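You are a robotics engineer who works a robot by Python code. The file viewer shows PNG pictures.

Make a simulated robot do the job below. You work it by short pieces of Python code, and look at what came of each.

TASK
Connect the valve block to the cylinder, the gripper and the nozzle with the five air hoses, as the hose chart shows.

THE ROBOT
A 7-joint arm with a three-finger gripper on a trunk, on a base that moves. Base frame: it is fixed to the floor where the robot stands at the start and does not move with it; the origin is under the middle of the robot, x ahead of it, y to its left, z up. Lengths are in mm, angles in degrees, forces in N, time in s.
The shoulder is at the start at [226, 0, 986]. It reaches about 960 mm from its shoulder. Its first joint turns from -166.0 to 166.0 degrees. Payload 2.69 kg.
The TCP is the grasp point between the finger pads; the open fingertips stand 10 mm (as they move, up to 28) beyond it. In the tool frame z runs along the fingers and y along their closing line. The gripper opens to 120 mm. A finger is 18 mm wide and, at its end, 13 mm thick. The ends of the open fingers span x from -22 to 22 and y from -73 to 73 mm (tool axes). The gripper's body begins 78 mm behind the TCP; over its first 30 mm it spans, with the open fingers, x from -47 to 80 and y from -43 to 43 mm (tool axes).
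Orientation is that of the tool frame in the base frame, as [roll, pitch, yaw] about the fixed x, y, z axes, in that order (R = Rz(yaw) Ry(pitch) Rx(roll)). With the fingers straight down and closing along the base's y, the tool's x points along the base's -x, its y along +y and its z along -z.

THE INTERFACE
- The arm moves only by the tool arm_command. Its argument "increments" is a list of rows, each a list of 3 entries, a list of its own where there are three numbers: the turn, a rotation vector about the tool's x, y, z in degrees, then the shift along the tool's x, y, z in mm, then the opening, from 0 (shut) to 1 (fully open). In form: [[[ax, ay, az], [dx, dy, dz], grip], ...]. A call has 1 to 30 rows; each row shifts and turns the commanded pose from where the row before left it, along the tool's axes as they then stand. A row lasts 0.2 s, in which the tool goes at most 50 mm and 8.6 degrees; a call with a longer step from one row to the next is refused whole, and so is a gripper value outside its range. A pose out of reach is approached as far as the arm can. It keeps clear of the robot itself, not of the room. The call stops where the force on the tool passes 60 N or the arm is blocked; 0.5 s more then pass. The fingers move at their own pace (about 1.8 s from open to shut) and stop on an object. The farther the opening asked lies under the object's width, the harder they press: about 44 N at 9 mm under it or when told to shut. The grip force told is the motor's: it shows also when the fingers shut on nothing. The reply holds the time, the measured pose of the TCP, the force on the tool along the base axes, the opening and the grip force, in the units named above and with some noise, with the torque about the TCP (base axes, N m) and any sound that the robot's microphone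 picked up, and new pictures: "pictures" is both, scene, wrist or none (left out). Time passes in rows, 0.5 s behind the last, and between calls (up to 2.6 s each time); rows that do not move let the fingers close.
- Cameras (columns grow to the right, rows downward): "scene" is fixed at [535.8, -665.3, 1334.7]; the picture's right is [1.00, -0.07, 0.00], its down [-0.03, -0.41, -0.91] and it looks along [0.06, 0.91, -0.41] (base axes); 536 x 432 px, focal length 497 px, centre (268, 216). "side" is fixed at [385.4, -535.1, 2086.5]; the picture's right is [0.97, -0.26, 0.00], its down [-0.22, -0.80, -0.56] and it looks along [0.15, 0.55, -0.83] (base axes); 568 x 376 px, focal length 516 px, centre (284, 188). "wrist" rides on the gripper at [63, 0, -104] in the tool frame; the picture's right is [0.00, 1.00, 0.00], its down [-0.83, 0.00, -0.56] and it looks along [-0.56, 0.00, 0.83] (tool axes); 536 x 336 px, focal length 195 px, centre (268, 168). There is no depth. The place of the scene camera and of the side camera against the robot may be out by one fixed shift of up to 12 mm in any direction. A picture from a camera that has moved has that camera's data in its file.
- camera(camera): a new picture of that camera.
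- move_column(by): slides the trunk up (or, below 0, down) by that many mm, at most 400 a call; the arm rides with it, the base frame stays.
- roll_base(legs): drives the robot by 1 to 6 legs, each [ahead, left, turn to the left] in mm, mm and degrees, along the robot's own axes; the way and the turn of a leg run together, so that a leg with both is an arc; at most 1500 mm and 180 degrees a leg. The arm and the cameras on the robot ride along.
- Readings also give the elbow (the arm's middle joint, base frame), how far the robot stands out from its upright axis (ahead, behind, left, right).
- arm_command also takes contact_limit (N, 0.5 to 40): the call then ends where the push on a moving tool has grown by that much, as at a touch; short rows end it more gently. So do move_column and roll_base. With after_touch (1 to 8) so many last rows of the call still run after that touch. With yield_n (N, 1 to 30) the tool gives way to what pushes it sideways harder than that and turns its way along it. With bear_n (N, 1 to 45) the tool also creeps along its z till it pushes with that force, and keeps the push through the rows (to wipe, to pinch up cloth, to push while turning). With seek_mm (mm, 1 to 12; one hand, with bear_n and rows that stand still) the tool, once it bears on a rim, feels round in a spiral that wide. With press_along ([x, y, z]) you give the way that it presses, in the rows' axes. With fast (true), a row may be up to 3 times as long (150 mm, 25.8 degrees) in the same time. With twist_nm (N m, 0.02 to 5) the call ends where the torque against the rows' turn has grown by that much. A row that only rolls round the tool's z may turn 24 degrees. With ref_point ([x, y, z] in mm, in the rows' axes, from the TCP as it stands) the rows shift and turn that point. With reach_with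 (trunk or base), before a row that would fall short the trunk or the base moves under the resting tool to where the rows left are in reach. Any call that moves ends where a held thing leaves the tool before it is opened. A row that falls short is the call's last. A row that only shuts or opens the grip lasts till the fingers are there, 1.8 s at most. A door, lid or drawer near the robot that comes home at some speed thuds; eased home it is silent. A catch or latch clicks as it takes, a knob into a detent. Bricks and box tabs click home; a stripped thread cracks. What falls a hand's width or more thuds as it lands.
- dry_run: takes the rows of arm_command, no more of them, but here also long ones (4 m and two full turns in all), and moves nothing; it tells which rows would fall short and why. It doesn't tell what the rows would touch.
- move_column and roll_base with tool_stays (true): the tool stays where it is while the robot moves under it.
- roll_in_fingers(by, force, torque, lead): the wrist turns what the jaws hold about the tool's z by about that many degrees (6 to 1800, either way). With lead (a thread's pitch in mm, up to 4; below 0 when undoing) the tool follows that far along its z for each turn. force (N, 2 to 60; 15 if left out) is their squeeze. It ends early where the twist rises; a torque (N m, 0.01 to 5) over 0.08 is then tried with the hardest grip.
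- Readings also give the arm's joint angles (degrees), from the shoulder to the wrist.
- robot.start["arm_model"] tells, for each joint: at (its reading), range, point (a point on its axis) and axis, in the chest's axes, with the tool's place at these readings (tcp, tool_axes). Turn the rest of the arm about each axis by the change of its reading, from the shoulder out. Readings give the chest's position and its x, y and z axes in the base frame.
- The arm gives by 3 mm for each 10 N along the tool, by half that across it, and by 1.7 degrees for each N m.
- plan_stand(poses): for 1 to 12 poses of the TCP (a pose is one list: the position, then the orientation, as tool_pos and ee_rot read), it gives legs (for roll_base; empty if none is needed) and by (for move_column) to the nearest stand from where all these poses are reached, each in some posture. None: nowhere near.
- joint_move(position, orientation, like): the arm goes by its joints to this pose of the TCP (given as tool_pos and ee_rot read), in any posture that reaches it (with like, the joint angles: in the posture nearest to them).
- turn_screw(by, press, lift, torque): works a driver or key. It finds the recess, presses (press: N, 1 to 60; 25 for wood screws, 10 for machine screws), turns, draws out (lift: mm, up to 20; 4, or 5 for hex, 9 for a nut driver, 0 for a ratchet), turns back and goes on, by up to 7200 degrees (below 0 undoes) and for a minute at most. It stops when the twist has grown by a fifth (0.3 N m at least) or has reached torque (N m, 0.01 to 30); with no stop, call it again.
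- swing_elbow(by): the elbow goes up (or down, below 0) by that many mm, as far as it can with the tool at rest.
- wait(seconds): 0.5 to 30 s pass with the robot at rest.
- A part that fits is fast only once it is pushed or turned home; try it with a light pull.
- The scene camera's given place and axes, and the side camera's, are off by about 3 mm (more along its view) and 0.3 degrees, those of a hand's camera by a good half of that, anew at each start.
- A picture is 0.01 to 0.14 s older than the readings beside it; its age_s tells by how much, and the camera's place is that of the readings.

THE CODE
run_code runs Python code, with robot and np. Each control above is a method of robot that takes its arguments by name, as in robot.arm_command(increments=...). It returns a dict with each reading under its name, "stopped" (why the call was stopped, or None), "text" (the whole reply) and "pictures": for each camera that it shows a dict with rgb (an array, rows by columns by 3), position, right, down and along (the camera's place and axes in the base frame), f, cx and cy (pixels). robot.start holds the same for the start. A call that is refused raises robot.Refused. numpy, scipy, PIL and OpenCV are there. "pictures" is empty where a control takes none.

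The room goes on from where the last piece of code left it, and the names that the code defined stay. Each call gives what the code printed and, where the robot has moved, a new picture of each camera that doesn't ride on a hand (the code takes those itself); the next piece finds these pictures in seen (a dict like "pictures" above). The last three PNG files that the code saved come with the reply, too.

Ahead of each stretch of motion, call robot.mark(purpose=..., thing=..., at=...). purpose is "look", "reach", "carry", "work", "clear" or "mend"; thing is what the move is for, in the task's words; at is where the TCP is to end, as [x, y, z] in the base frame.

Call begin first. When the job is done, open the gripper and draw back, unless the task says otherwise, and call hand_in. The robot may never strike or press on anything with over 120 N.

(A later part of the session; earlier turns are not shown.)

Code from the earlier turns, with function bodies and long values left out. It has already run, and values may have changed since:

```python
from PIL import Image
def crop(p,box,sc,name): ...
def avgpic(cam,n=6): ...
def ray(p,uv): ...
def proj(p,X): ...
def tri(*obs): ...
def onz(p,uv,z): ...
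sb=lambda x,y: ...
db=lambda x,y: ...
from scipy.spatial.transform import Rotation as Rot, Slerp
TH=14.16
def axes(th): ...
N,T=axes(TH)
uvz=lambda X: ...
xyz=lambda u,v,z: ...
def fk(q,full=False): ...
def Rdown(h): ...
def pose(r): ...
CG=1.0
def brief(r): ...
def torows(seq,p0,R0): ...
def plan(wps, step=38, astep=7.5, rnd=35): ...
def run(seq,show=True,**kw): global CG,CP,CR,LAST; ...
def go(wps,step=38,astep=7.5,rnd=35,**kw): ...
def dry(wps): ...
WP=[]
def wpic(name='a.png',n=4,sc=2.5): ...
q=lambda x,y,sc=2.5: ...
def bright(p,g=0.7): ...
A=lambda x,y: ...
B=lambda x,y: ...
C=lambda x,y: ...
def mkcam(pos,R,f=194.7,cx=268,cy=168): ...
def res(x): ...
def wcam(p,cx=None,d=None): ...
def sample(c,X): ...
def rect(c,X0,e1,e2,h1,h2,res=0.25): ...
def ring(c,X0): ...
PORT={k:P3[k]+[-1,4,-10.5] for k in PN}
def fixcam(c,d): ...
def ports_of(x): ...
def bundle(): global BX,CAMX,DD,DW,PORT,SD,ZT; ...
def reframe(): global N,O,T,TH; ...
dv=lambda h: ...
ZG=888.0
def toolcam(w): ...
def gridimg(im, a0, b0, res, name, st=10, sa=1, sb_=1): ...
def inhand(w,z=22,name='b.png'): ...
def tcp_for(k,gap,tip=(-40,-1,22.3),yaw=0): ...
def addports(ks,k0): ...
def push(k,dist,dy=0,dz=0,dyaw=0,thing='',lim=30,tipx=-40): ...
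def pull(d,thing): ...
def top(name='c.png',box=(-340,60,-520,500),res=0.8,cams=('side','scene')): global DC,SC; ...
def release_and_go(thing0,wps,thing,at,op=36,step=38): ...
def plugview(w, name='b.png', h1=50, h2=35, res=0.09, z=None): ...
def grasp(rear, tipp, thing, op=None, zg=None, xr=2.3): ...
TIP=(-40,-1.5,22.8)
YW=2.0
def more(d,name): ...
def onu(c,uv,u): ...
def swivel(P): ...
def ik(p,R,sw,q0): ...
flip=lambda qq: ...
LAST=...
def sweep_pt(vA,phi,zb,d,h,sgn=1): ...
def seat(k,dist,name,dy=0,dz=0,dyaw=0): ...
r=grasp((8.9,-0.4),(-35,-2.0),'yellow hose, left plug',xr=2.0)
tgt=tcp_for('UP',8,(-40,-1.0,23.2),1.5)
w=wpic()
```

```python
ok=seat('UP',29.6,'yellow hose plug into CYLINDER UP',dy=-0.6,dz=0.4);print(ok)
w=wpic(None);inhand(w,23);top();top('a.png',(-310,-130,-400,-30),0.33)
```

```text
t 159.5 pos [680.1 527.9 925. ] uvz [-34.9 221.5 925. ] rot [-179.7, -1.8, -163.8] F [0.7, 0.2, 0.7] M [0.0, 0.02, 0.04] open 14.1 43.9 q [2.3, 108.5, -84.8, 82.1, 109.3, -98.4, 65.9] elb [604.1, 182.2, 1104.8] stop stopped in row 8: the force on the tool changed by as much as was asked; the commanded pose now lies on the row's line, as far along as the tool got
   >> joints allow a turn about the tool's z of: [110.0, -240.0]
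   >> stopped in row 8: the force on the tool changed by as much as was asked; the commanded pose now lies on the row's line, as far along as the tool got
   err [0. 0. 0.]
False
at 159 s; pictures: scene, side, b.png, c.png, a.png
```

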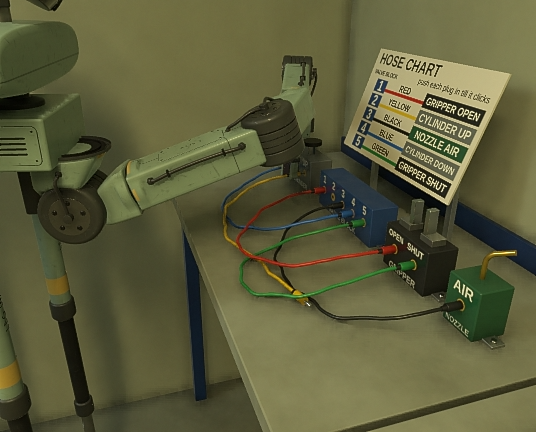

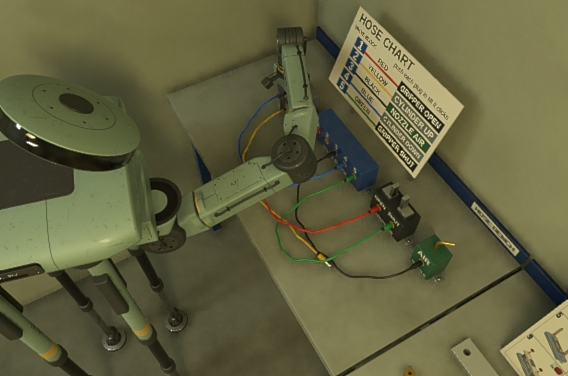

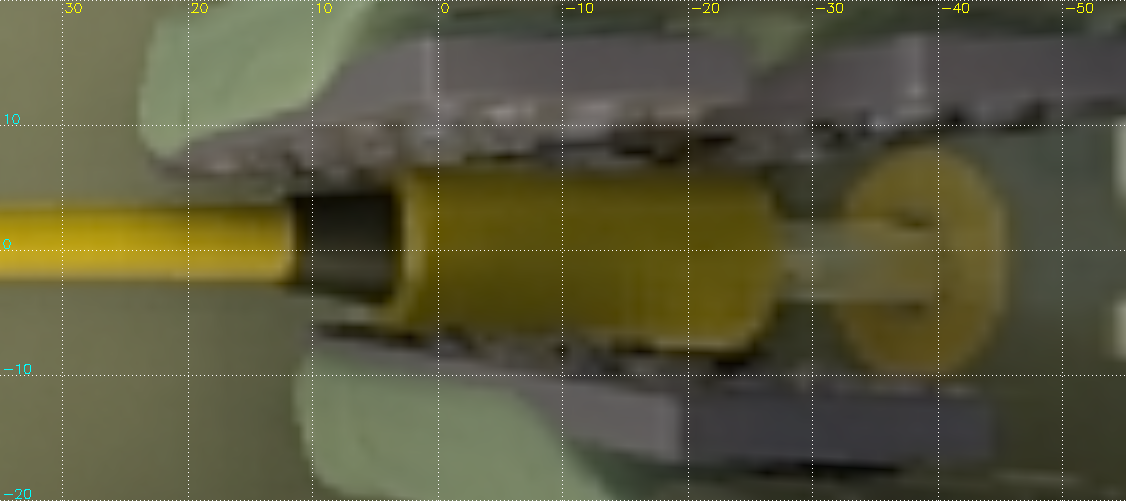

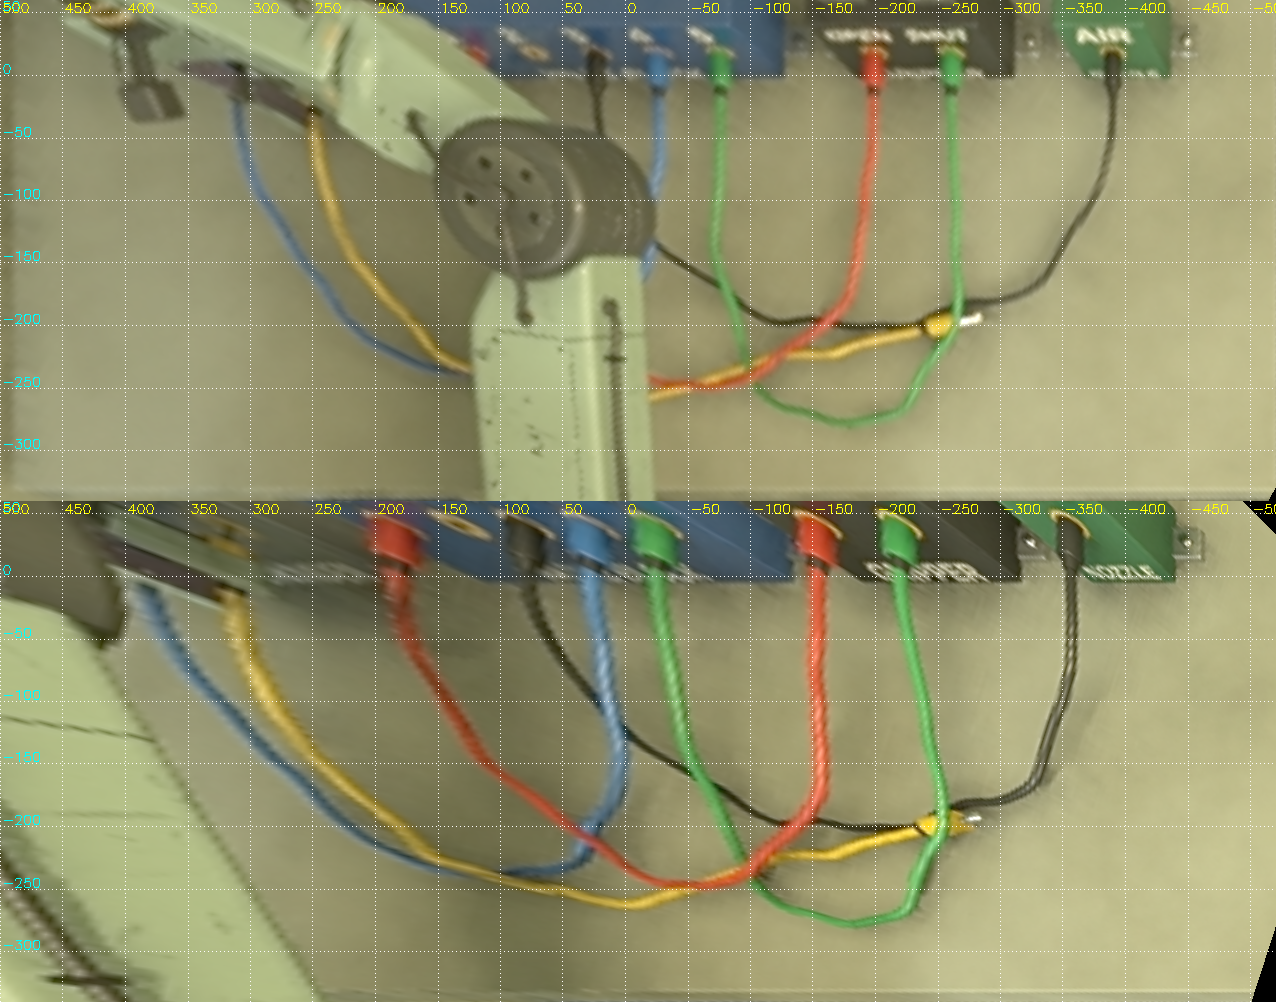

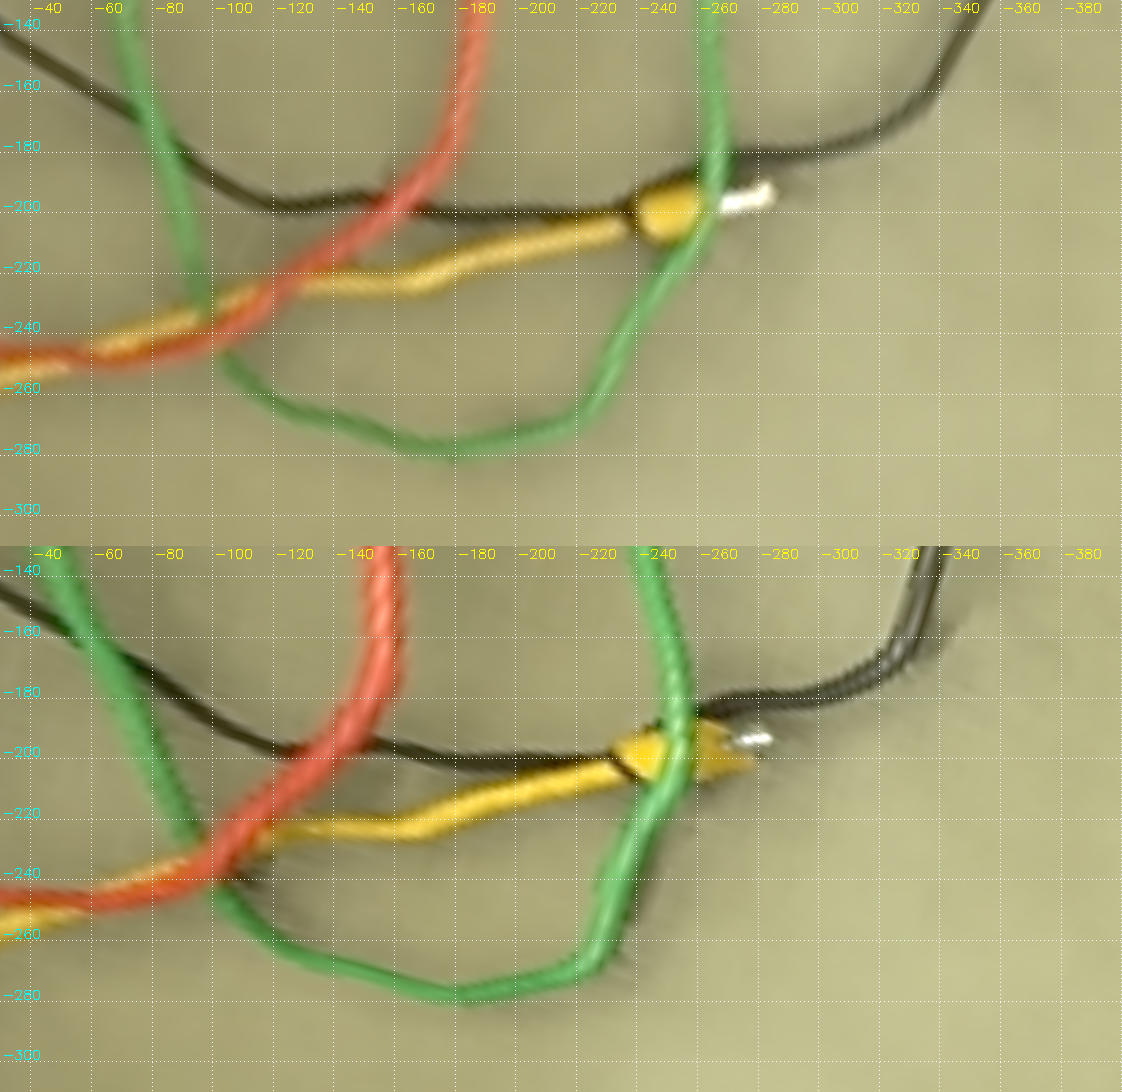

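```python
w=wpic(None,n=10)
def zoomrow(ws,name):
    ims=[]
    for x in ws:
        im=np.clip(255*(x['rgb'][120:210,248:288]/150)**.8,0,255).astype(np.uint8)
        ims.append(np.array(Image.fromarray(im).resize((400,900),Image.BICUBIC)))
    Image.fromarray(np.hstack(ims)).save(name)
for i in range(-9,0):print(i,uvz(WP[i]['tp']),WP[i]['open'])
zoomrow([WP[-4],WP[-3],WP[-1]],'a.png')
p=avgpic('scene',10);crop(bright(p),(270,145,330,195),18,'b.png')
for k in ['2']:
    X,uv,pr=ring(wcam(w),PORT[k]);print(k,uvz(X)-uvz(PORT[k]),pr)
print(w['tR'].T@(PORT['UP']-w['tp']))
crop(bright(w),(0,0,536,290),2.5,'c.png')
```

```text
-9 [-159.8  303.4  921.5] 26.4
-8 [-161.3  298.9  888. ] 14.2
-7 [-47.5  96.7 926.5] 14.2
-6 [-22.9  95.6 924.9] 14.2
-5 [-191.5  364.3  922.3] 26.5
-4 [-191.5  357.   889.5] 14.1
-3 [-47.9 220.2 927.3] 14.1
-2 [-34.9 221.5 925. ] 14.1
-1 [-34.9 221.5 925. ] 14.1
2 [0.  2.6 0.9] [8.9 3.7 0.9]
[-35.5  -2.6  20.9]
at 159 s; pictures: a.png, b.png, c.png
```

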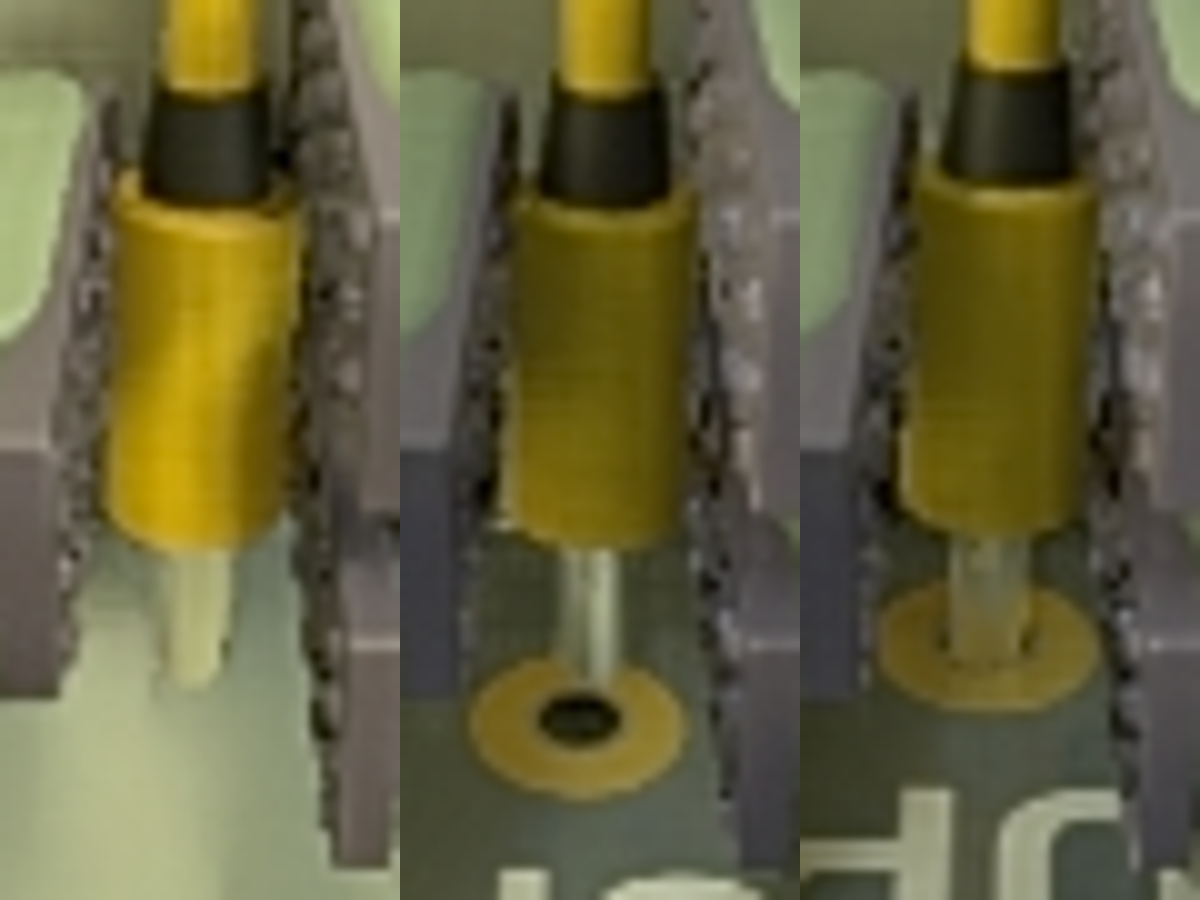

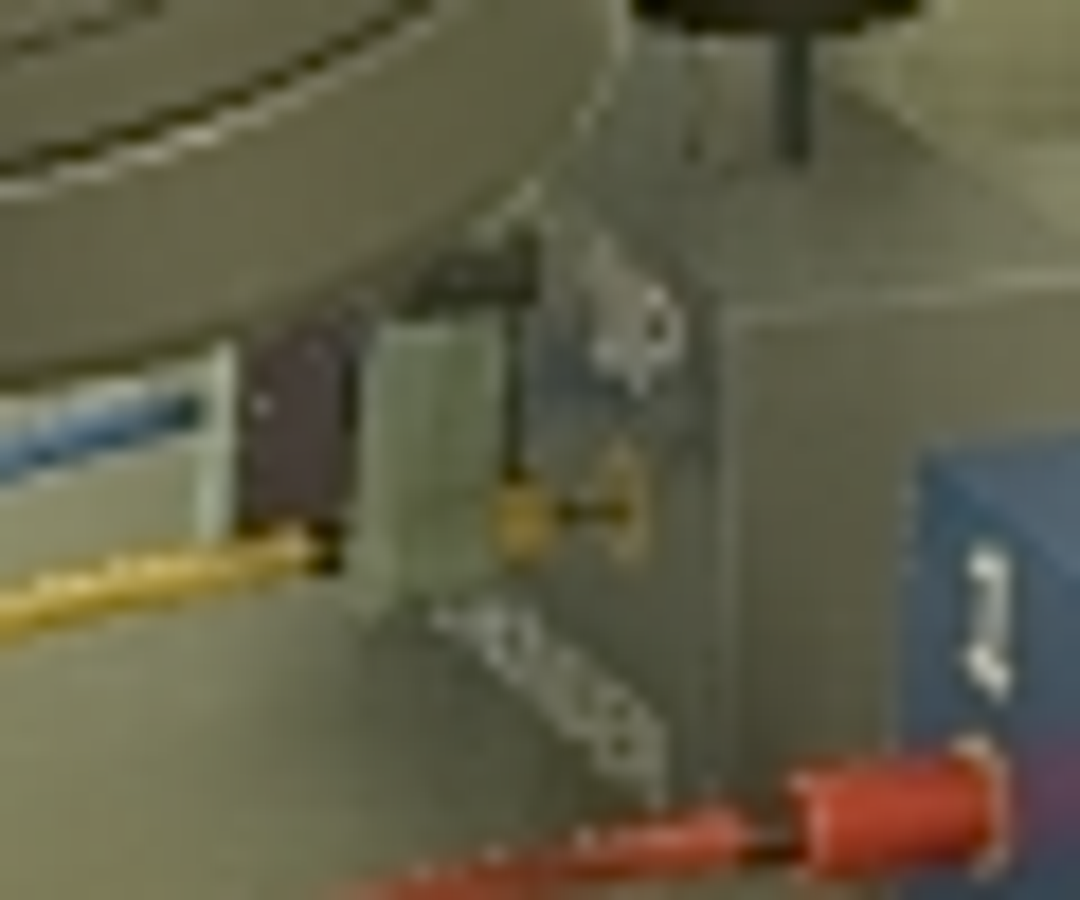

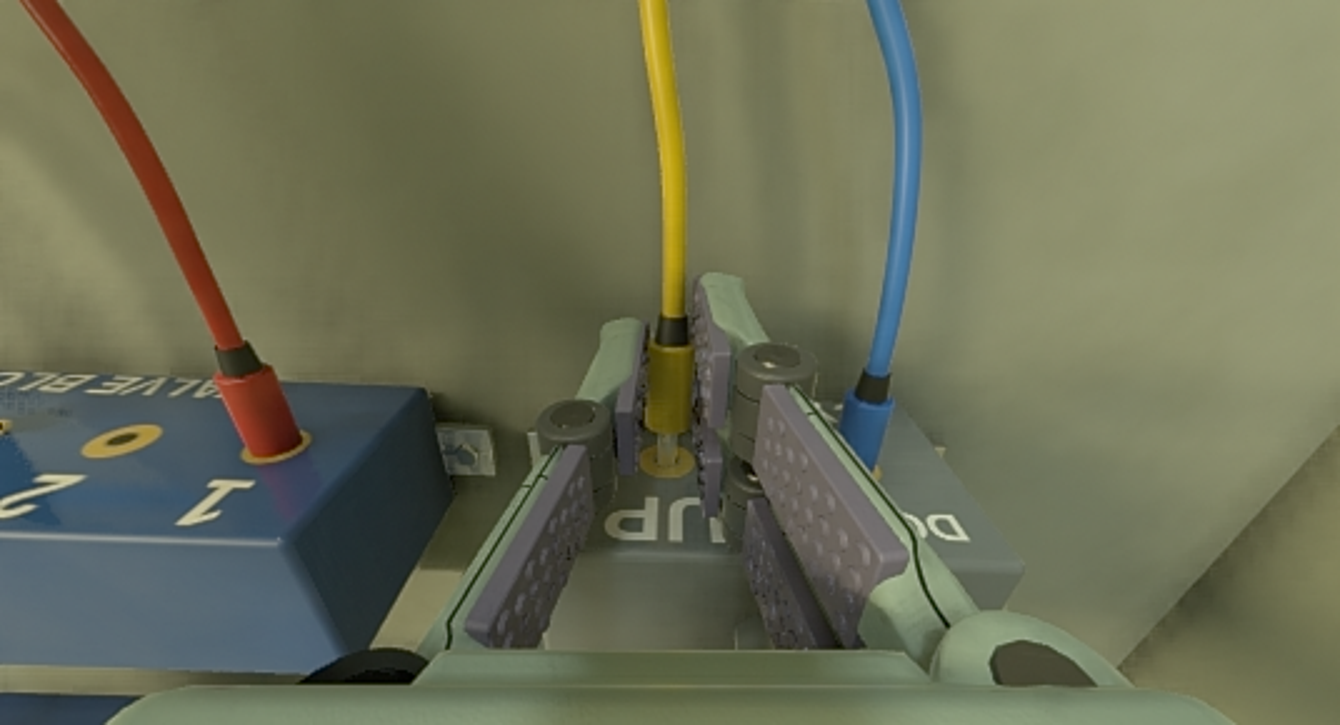

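```python
CR=Rdown(TH+1.5);pl=tgt+CR@np.array([0,-0.6,0.4]);CP=pl+N*((pose(LAST)[0]-pl)@N);print(uvz(CP))
Rt=Rot.from_euler('xyz',[180,-1.8,180+TH+1.8],degrees=True).as_matrix()
robot.mark(purpose='mend',thing='yellow hose plug into CYLINDER UP',at=xyz(-25,219.6,924.4).tolist())
r=run([(xyz(u,219.6,924.4),Rt,0) for u in (-34.5,-32,-29,-26.5,-25)],contact_limit=12)
w=wpic('a.png');inhand(w,22)
```

```text
[-34.9 219.5 925.8]
t 160.8 pos [686.9 528.5 926.3] uvz [-28.2 220.4 926.3] rot [-179.6, -3.5, -163.6] F [-4.0, -2.4, 3.5] M [-0.04, -0.06, -0.05] open 14.1 43.4 q [0.7, 107.8, -85.2, 78.3, 109.7, -100.0, 63.5] elb [598.2, 192.2, 1101.2] stop None
   >> joints allow a turn about the tool's z of: [110.0, -230.0]
   err [-3.3  0.   1.9]
at 161 s; pictures: scene, side, a.png, b.png
```

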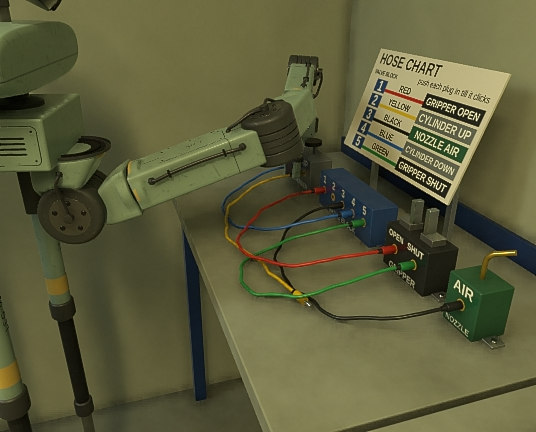

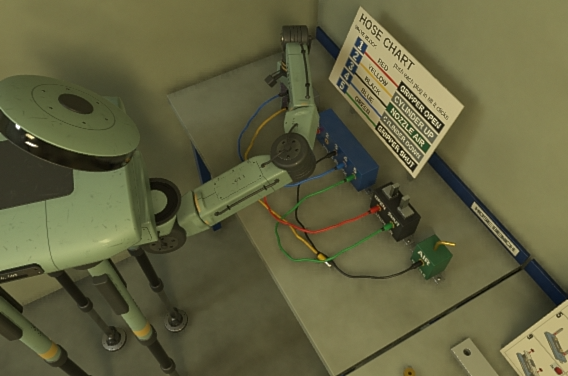

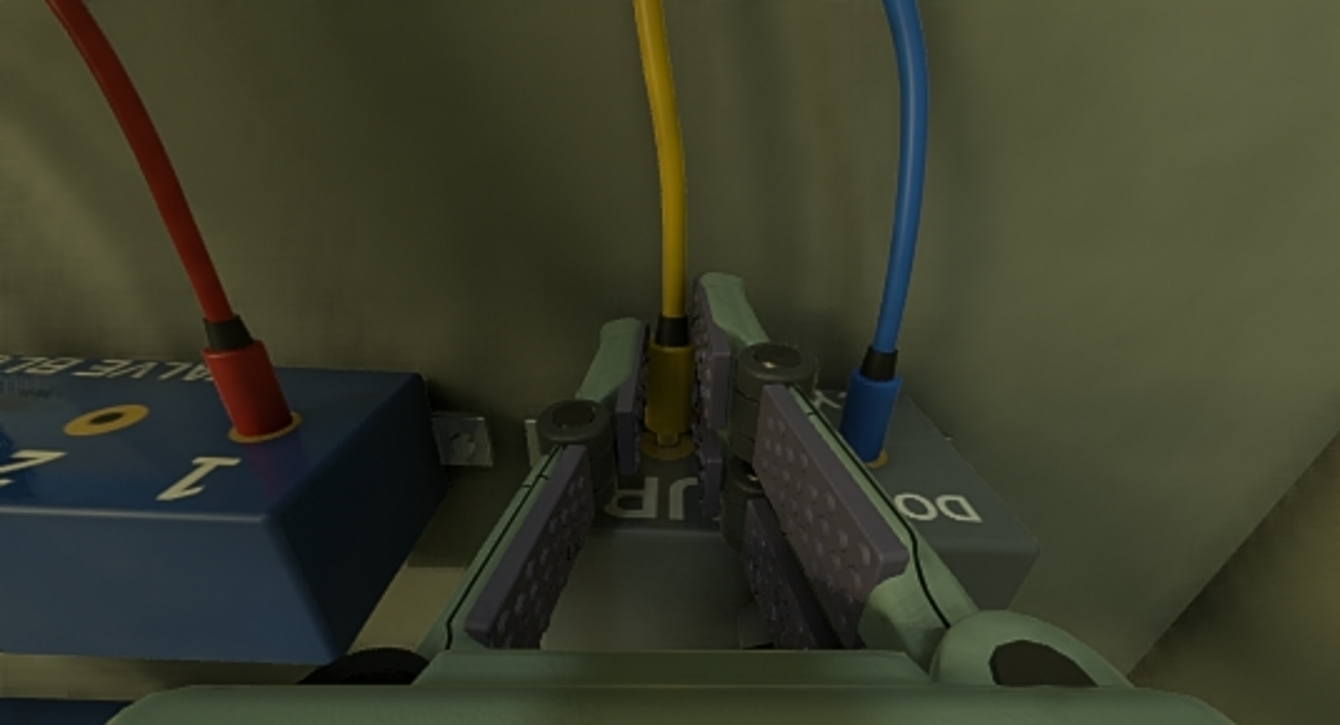

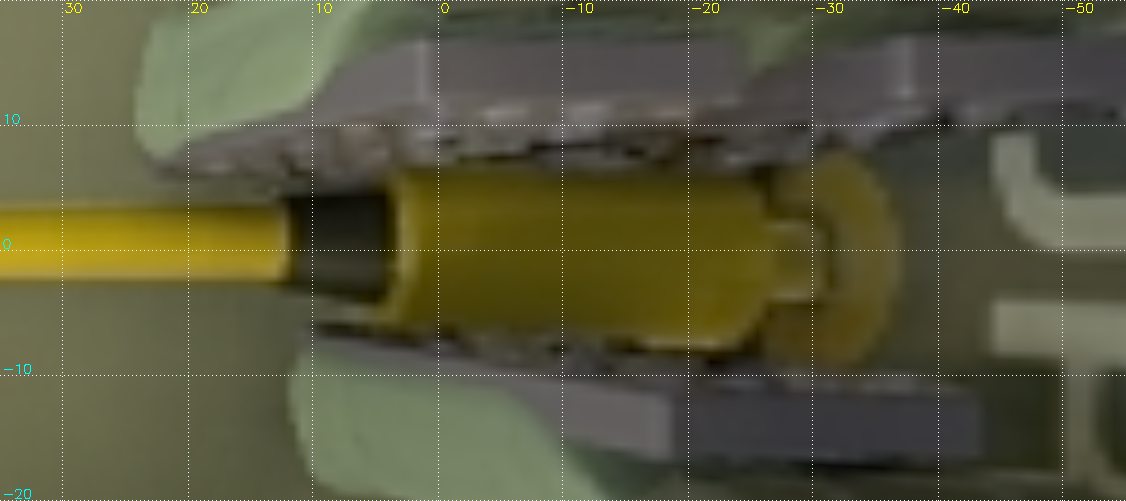

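```python
CP=xyz(-25.4,220.0,924.0);CR=Rot.from_euler('xyz',[-179.7,-3.55,-163.65],degrees=True).as_matrix()
r=run([(xyz(u,219.8,925.4),CR,0) for u in (-24,-22.5)],contact_limit=12)
w=wpic(None);inhand(w,22,'b.png')
```

```text
t 161.6 pos [689.6 528.3 924.7] uvz [-25.6 219.6 924.7] rot [-179.7, -4.1, -163.5] F [-6.7, -4.1, -0.4] M [-0.09, 0.16, -0.06] open 14.1 44.2 q [0.5, 107.7, -85.2, 77.4, 109.9, -100.5, 63.0] elb [602.7, 192.6, 1098.9] stop None
   >> joints allow a turn about the tool's z of: [110.0, -230.0]
   err [-2.9 -1.  -0.7]
at 162 s; pictures: scene, side, b.png
```

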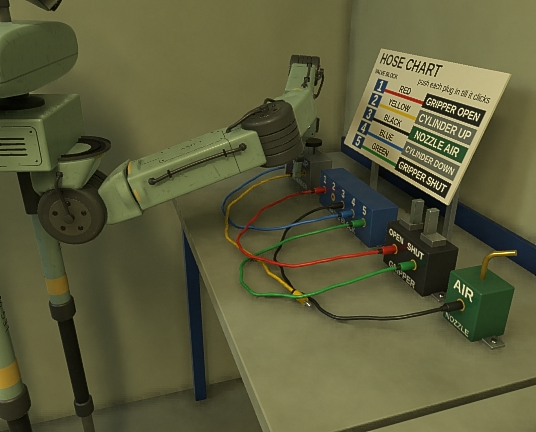

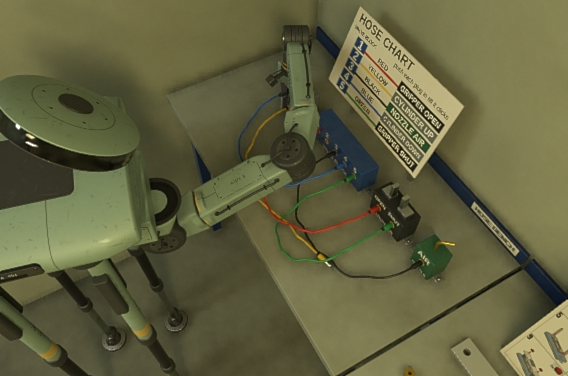

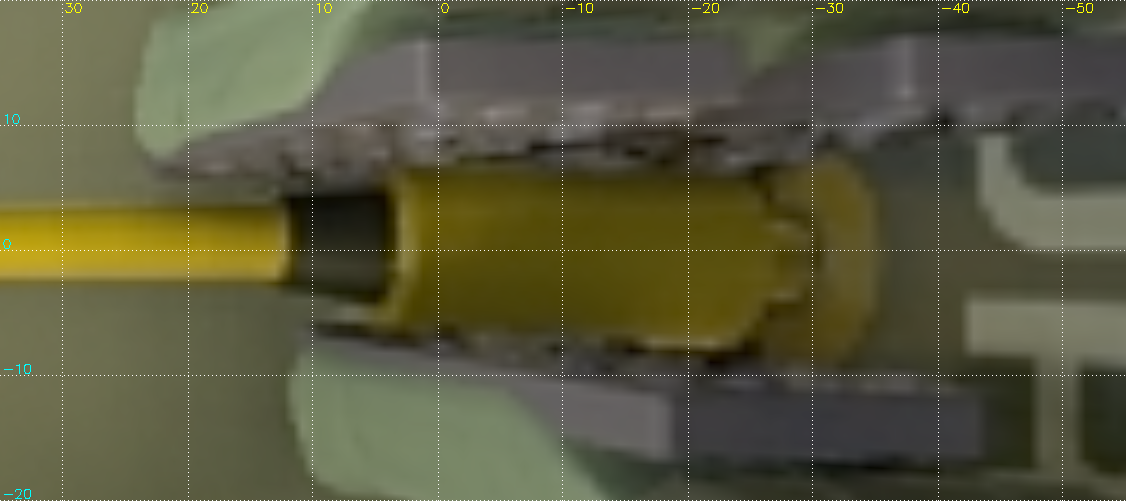

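```python
p1=xyz(-25.3,219.8,925.2);p2=xyz(-29.6,219.8,924.8);R2=Rdown(TH+1.3)
robot.mark(purpose='mend',thing='yellow hose plug, new hold farther back',at=p2.tolist())
r=run([(p1,CR,0),(p1,CR,19/120),(p2,R2,19/120)])
w=wpic('a.png');inhand(w,22,'b.png')
```

```text
t 162.7 pos [684.7 527.4 924.1] uvz [-30.6 219.9 924.1] rot [180.0, -0.2, -164.3] F [-0.4, 0.7, 0.1] M [0.02, 0.01, 0.0] open 19.1 0.0 q [2.7, 109.0, -85.2, 82.7, 108.4, -96.9, 66.3] elb [600.2, 179.7, 1104.7] stop None
   >> joints allow a turn about the tool's z of: [110.0, -240.0]
   err [-1.  -0.1 -0.7]
at 163 s; pictures: scene, side, a.png, b.png
```

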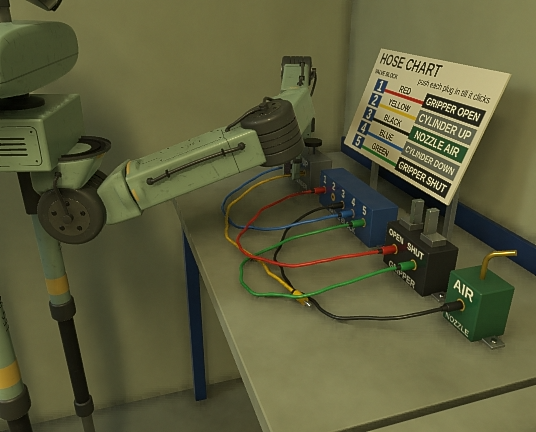

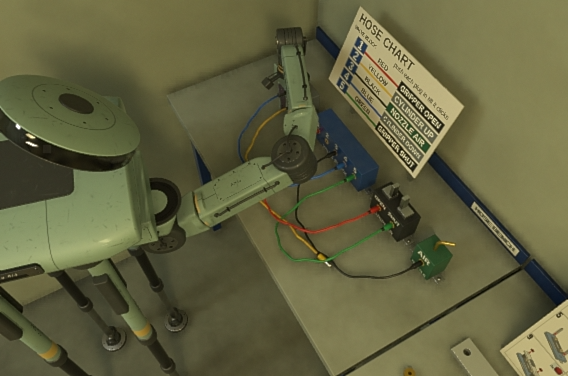

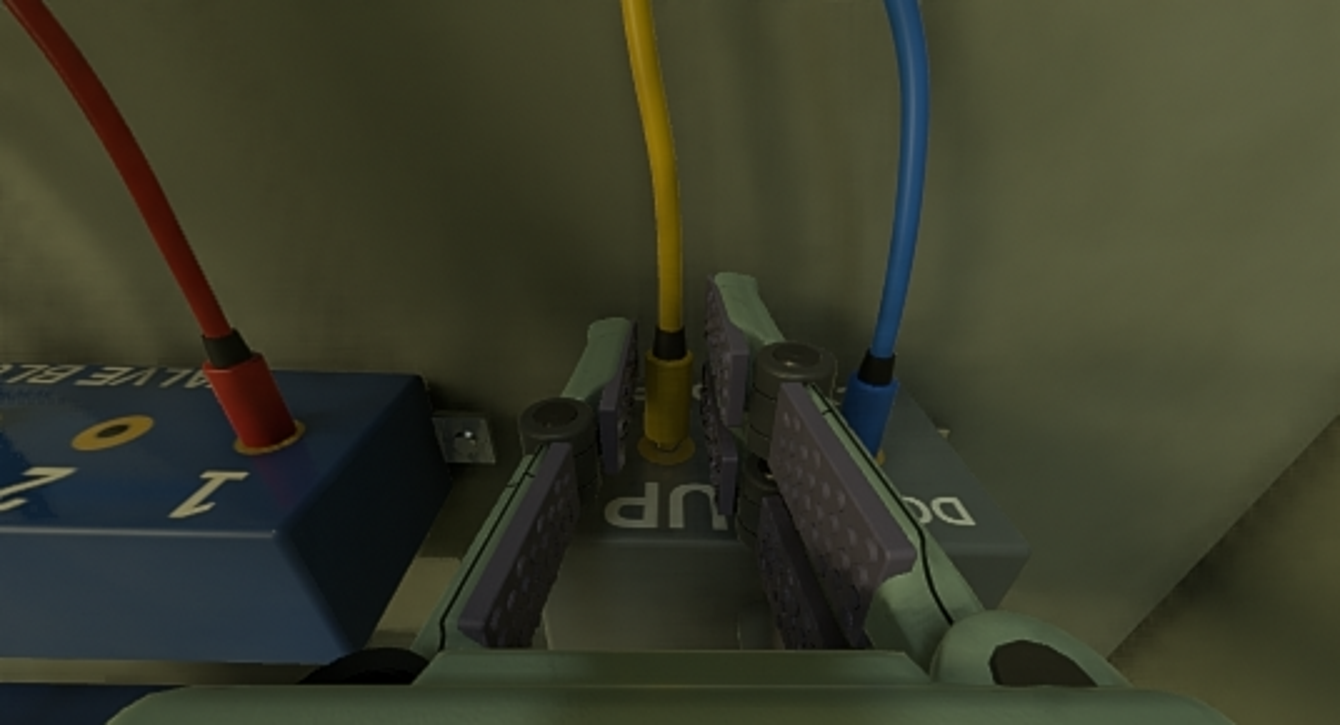

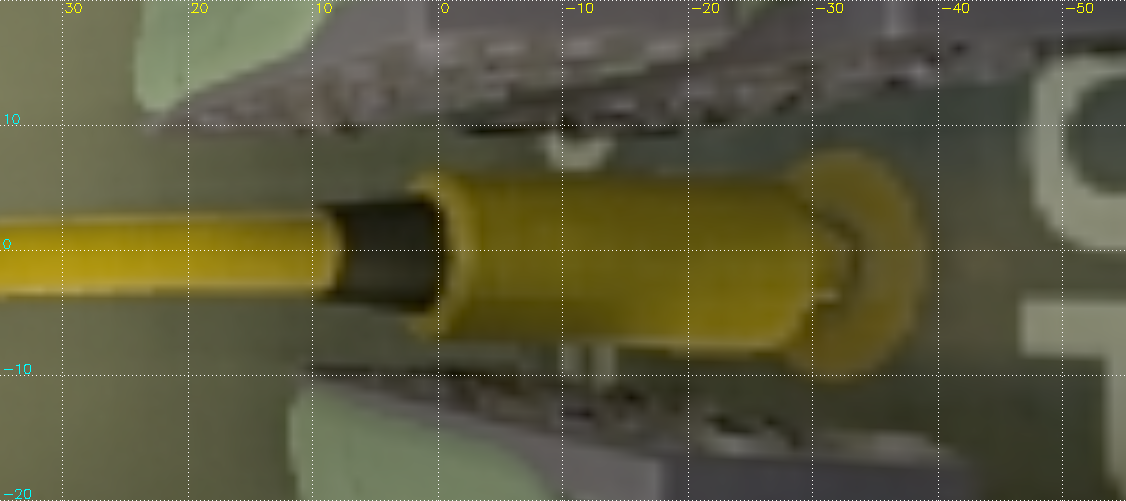

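```python
r=run([(CP+0.5*N,CR,CG),(CP+0.5*N,CR,0.0)])
name='yellow hose plug into CYLINDER UP'
robot.mark(purpose='work',thing=name,at=(CP+11*N).tolist())
r=run([(CP+11*x*N,CR,0.0) for x in (.2,.45,.7,.9,1)],contact_limit=24)
if 'snap' in r['text'] and not r['stopped']:
    F=-np.array(r['ft_force'])@N;r=pull(max(F,0)*0.38+3.0,'light pull: '+name);print(F,np.array(r['ft_force'])@N)
w=wpic('a.png');inhand(w,22,'b.png');top()
```

```text
t 163.7 pos [684.9 527.6 924.1] uvz [-30.3 220.  924.1] rot [179.9, -0.3, -164.3] F [0.7, -0.1, 0.1] M [0.0, 0.03, -0.01] open 13.7 43.3 q [2.6, 108.9, -85.2, 82.5, 108.4, -96.9, 66.1] elb [604.6, 180.9, 1104.9] stop None
   >> joints allow a turn about the tool's z of: [110.0, -240.0]
   err [-1.2 -0.1 -0.7]
t 165.0 pos [691.4 528.7 924.6] uvz [-23.8 219.5 924.6] rot [-179.9, -0.8, -164.3] F [-12.9, -6.9, 0.8] M [-0.15, 0.3, -0.13] open 13.7 43.0 q [1.7, 108.5, -85.5, 80.2, 108.4, -97.8, 64.8] elb [598.0, 183.1, 1102.0] stop None
   >> joints allow a turn about the tool's z of: [110.0, -230.0]
   >> heard: snap
   err [-5.4 -1.7 -0.2]
t 165.7 pos [691.  528.5 924.1] uvz [-24.2 219.4 924.1] rot [179.8, 0.0, -164.4] F [7.4, 3.5, -0.3] M [0.07, -0.05, 0.06] open 13.7 44.3 q [2.4, 108.6, -85.0, 81.7, 107.8, -97.1, 65.6] elb [602.4, 183.2, 1106.0] stop None
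   >> joints allow a turn about the tool's z of: [110.0, -240.0]
   err [ 2.3  0.2 -0.7]
14.193657666587105 8.030317518325026
at 166 s; pictures: scene, side, a.png, b.png, c.png
```

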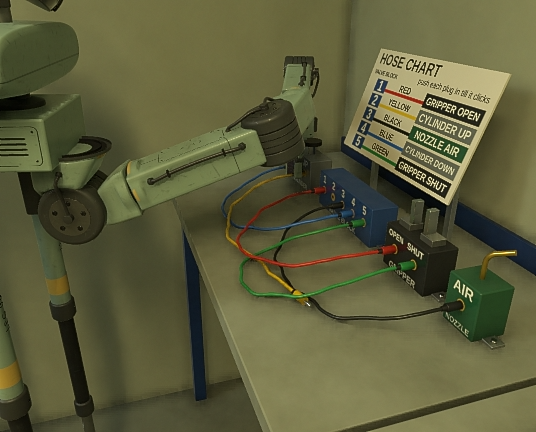

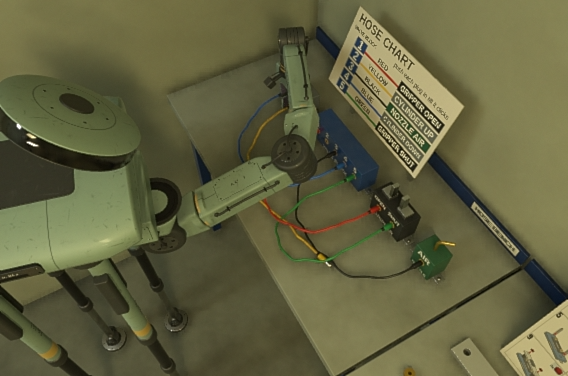

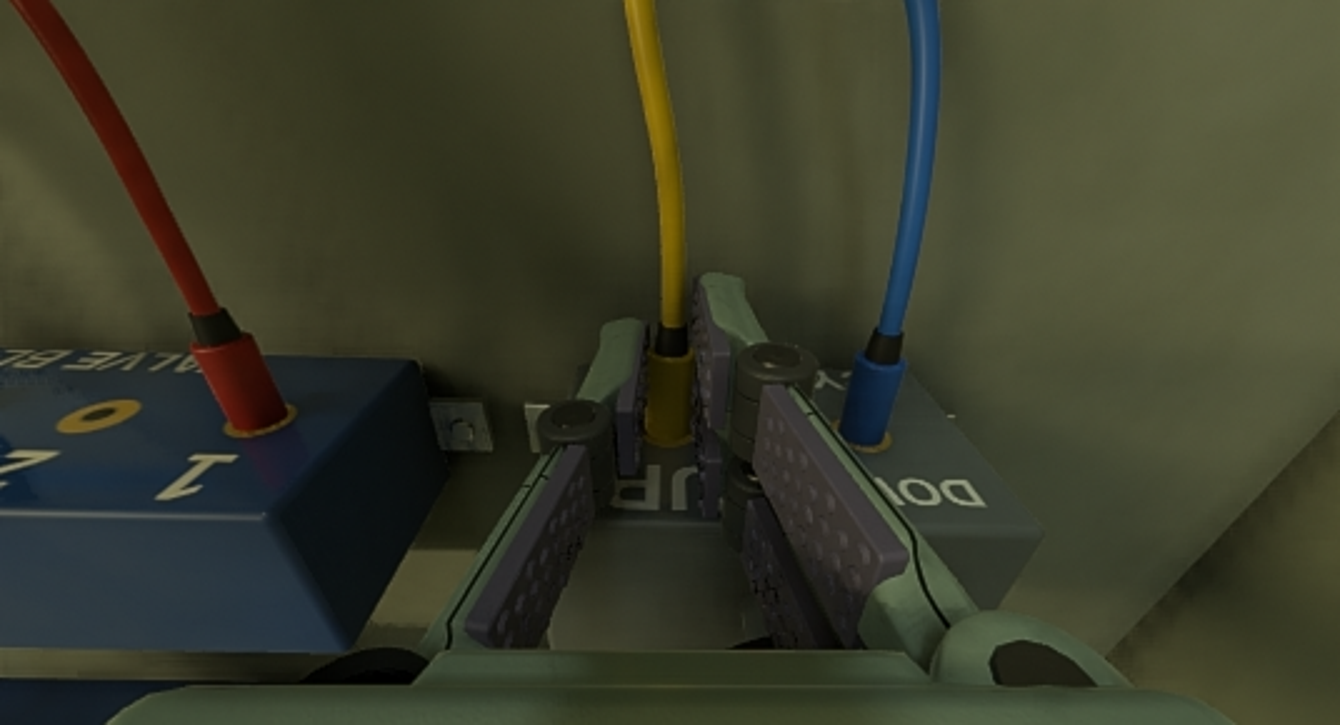

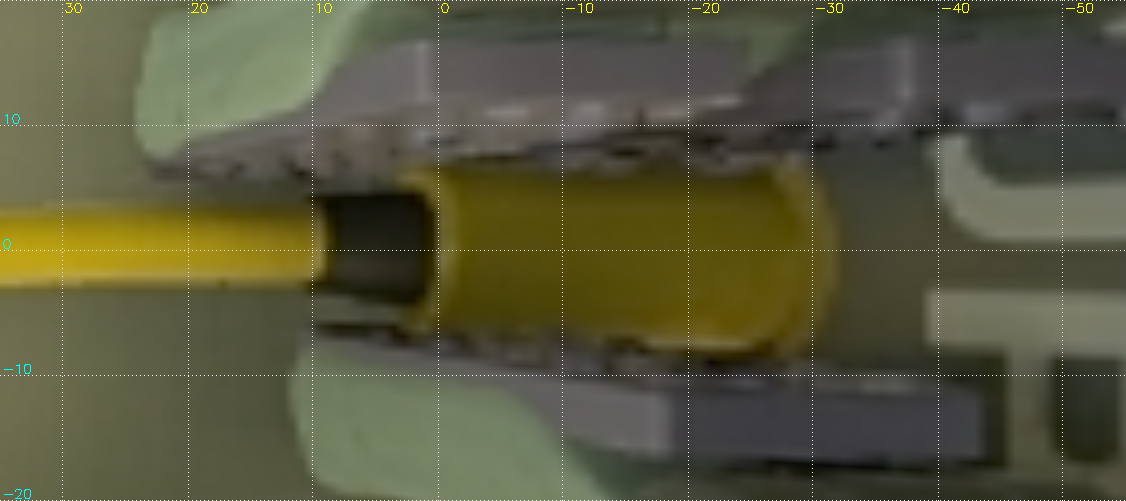

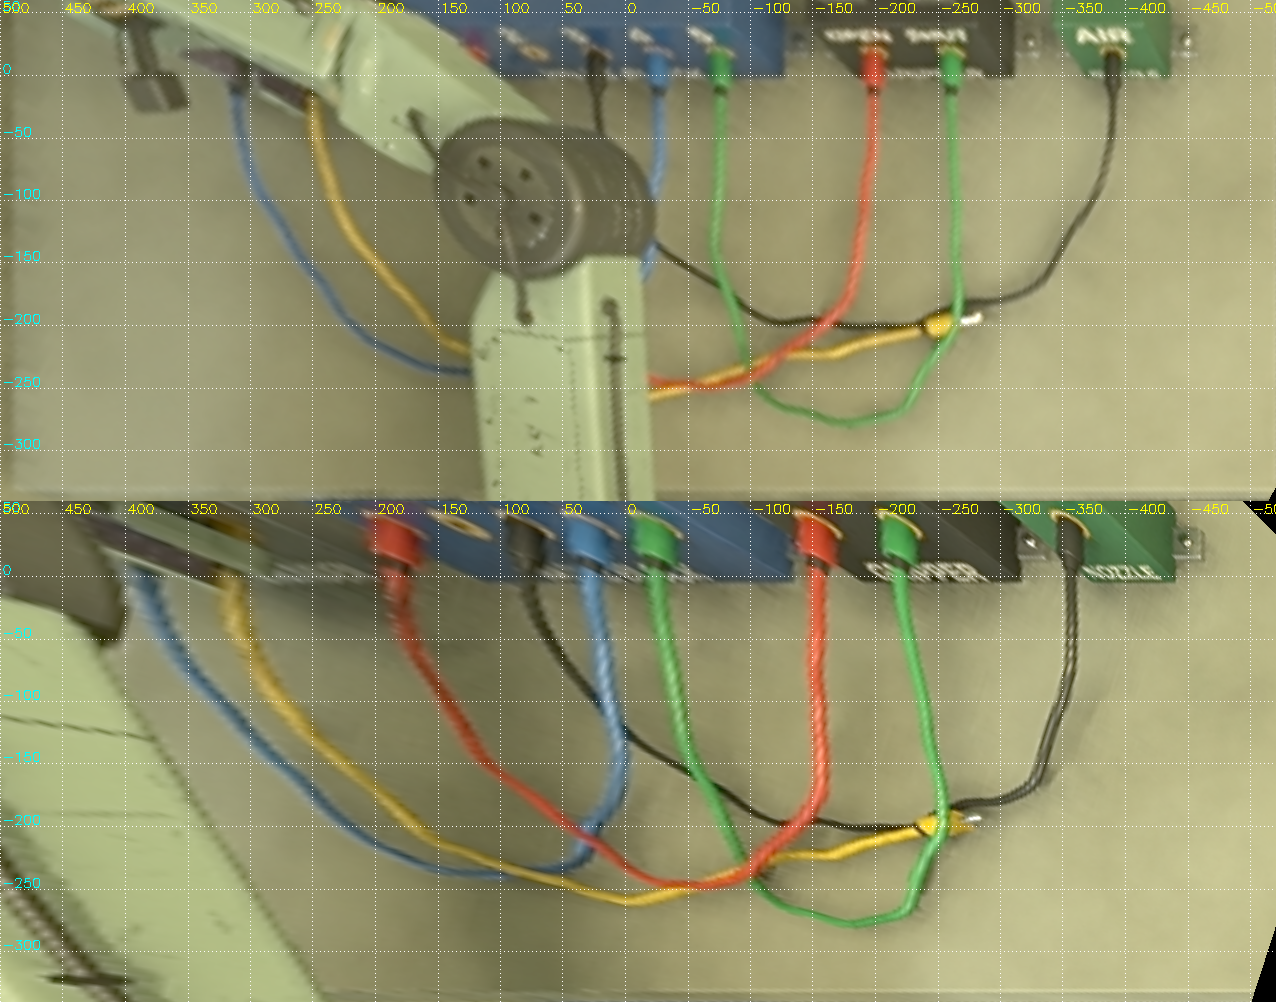

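```python
release_and_go('yellow hose',[(xyz(-190,-265,962),-60,22),(xyz(-205,-314,920),-67,22)],'yellow hose, right plug',xyz(-201,-245,ZG),op=26,step=42)
w=wpic();plugview(w,h1=95,h2=50,res=0.15)
c=wcam(w);im,a,b=rect(c,xyz(-200,-290,ZT+5),-T,-N,80,55,0.14);gridimg(im,-210,-145,0.14,'c.png',10,-1,-1)
```

```text
t 171.2 pos [644.  -32.2 919.1] uvz [-206.6 -312.9  919.1] rot [-179.7, 0.0, 113.1] F [0.2, -0.7, 0.3] M [0.01, -0.02, 0.01] open 22.0 0.1 q [85.2, 104.5, -73.7, 111.7, 109.7, -99.5, 97.1] elb [320.3, -181.5, 1084.6] stop None
   >> joints allow a turn about the tool's z of: [60.0, -270.0]
   err [-1.8  0.7 -0.9]
at 171 s; pictures: scene, side, a.png, b.png, c.png
```

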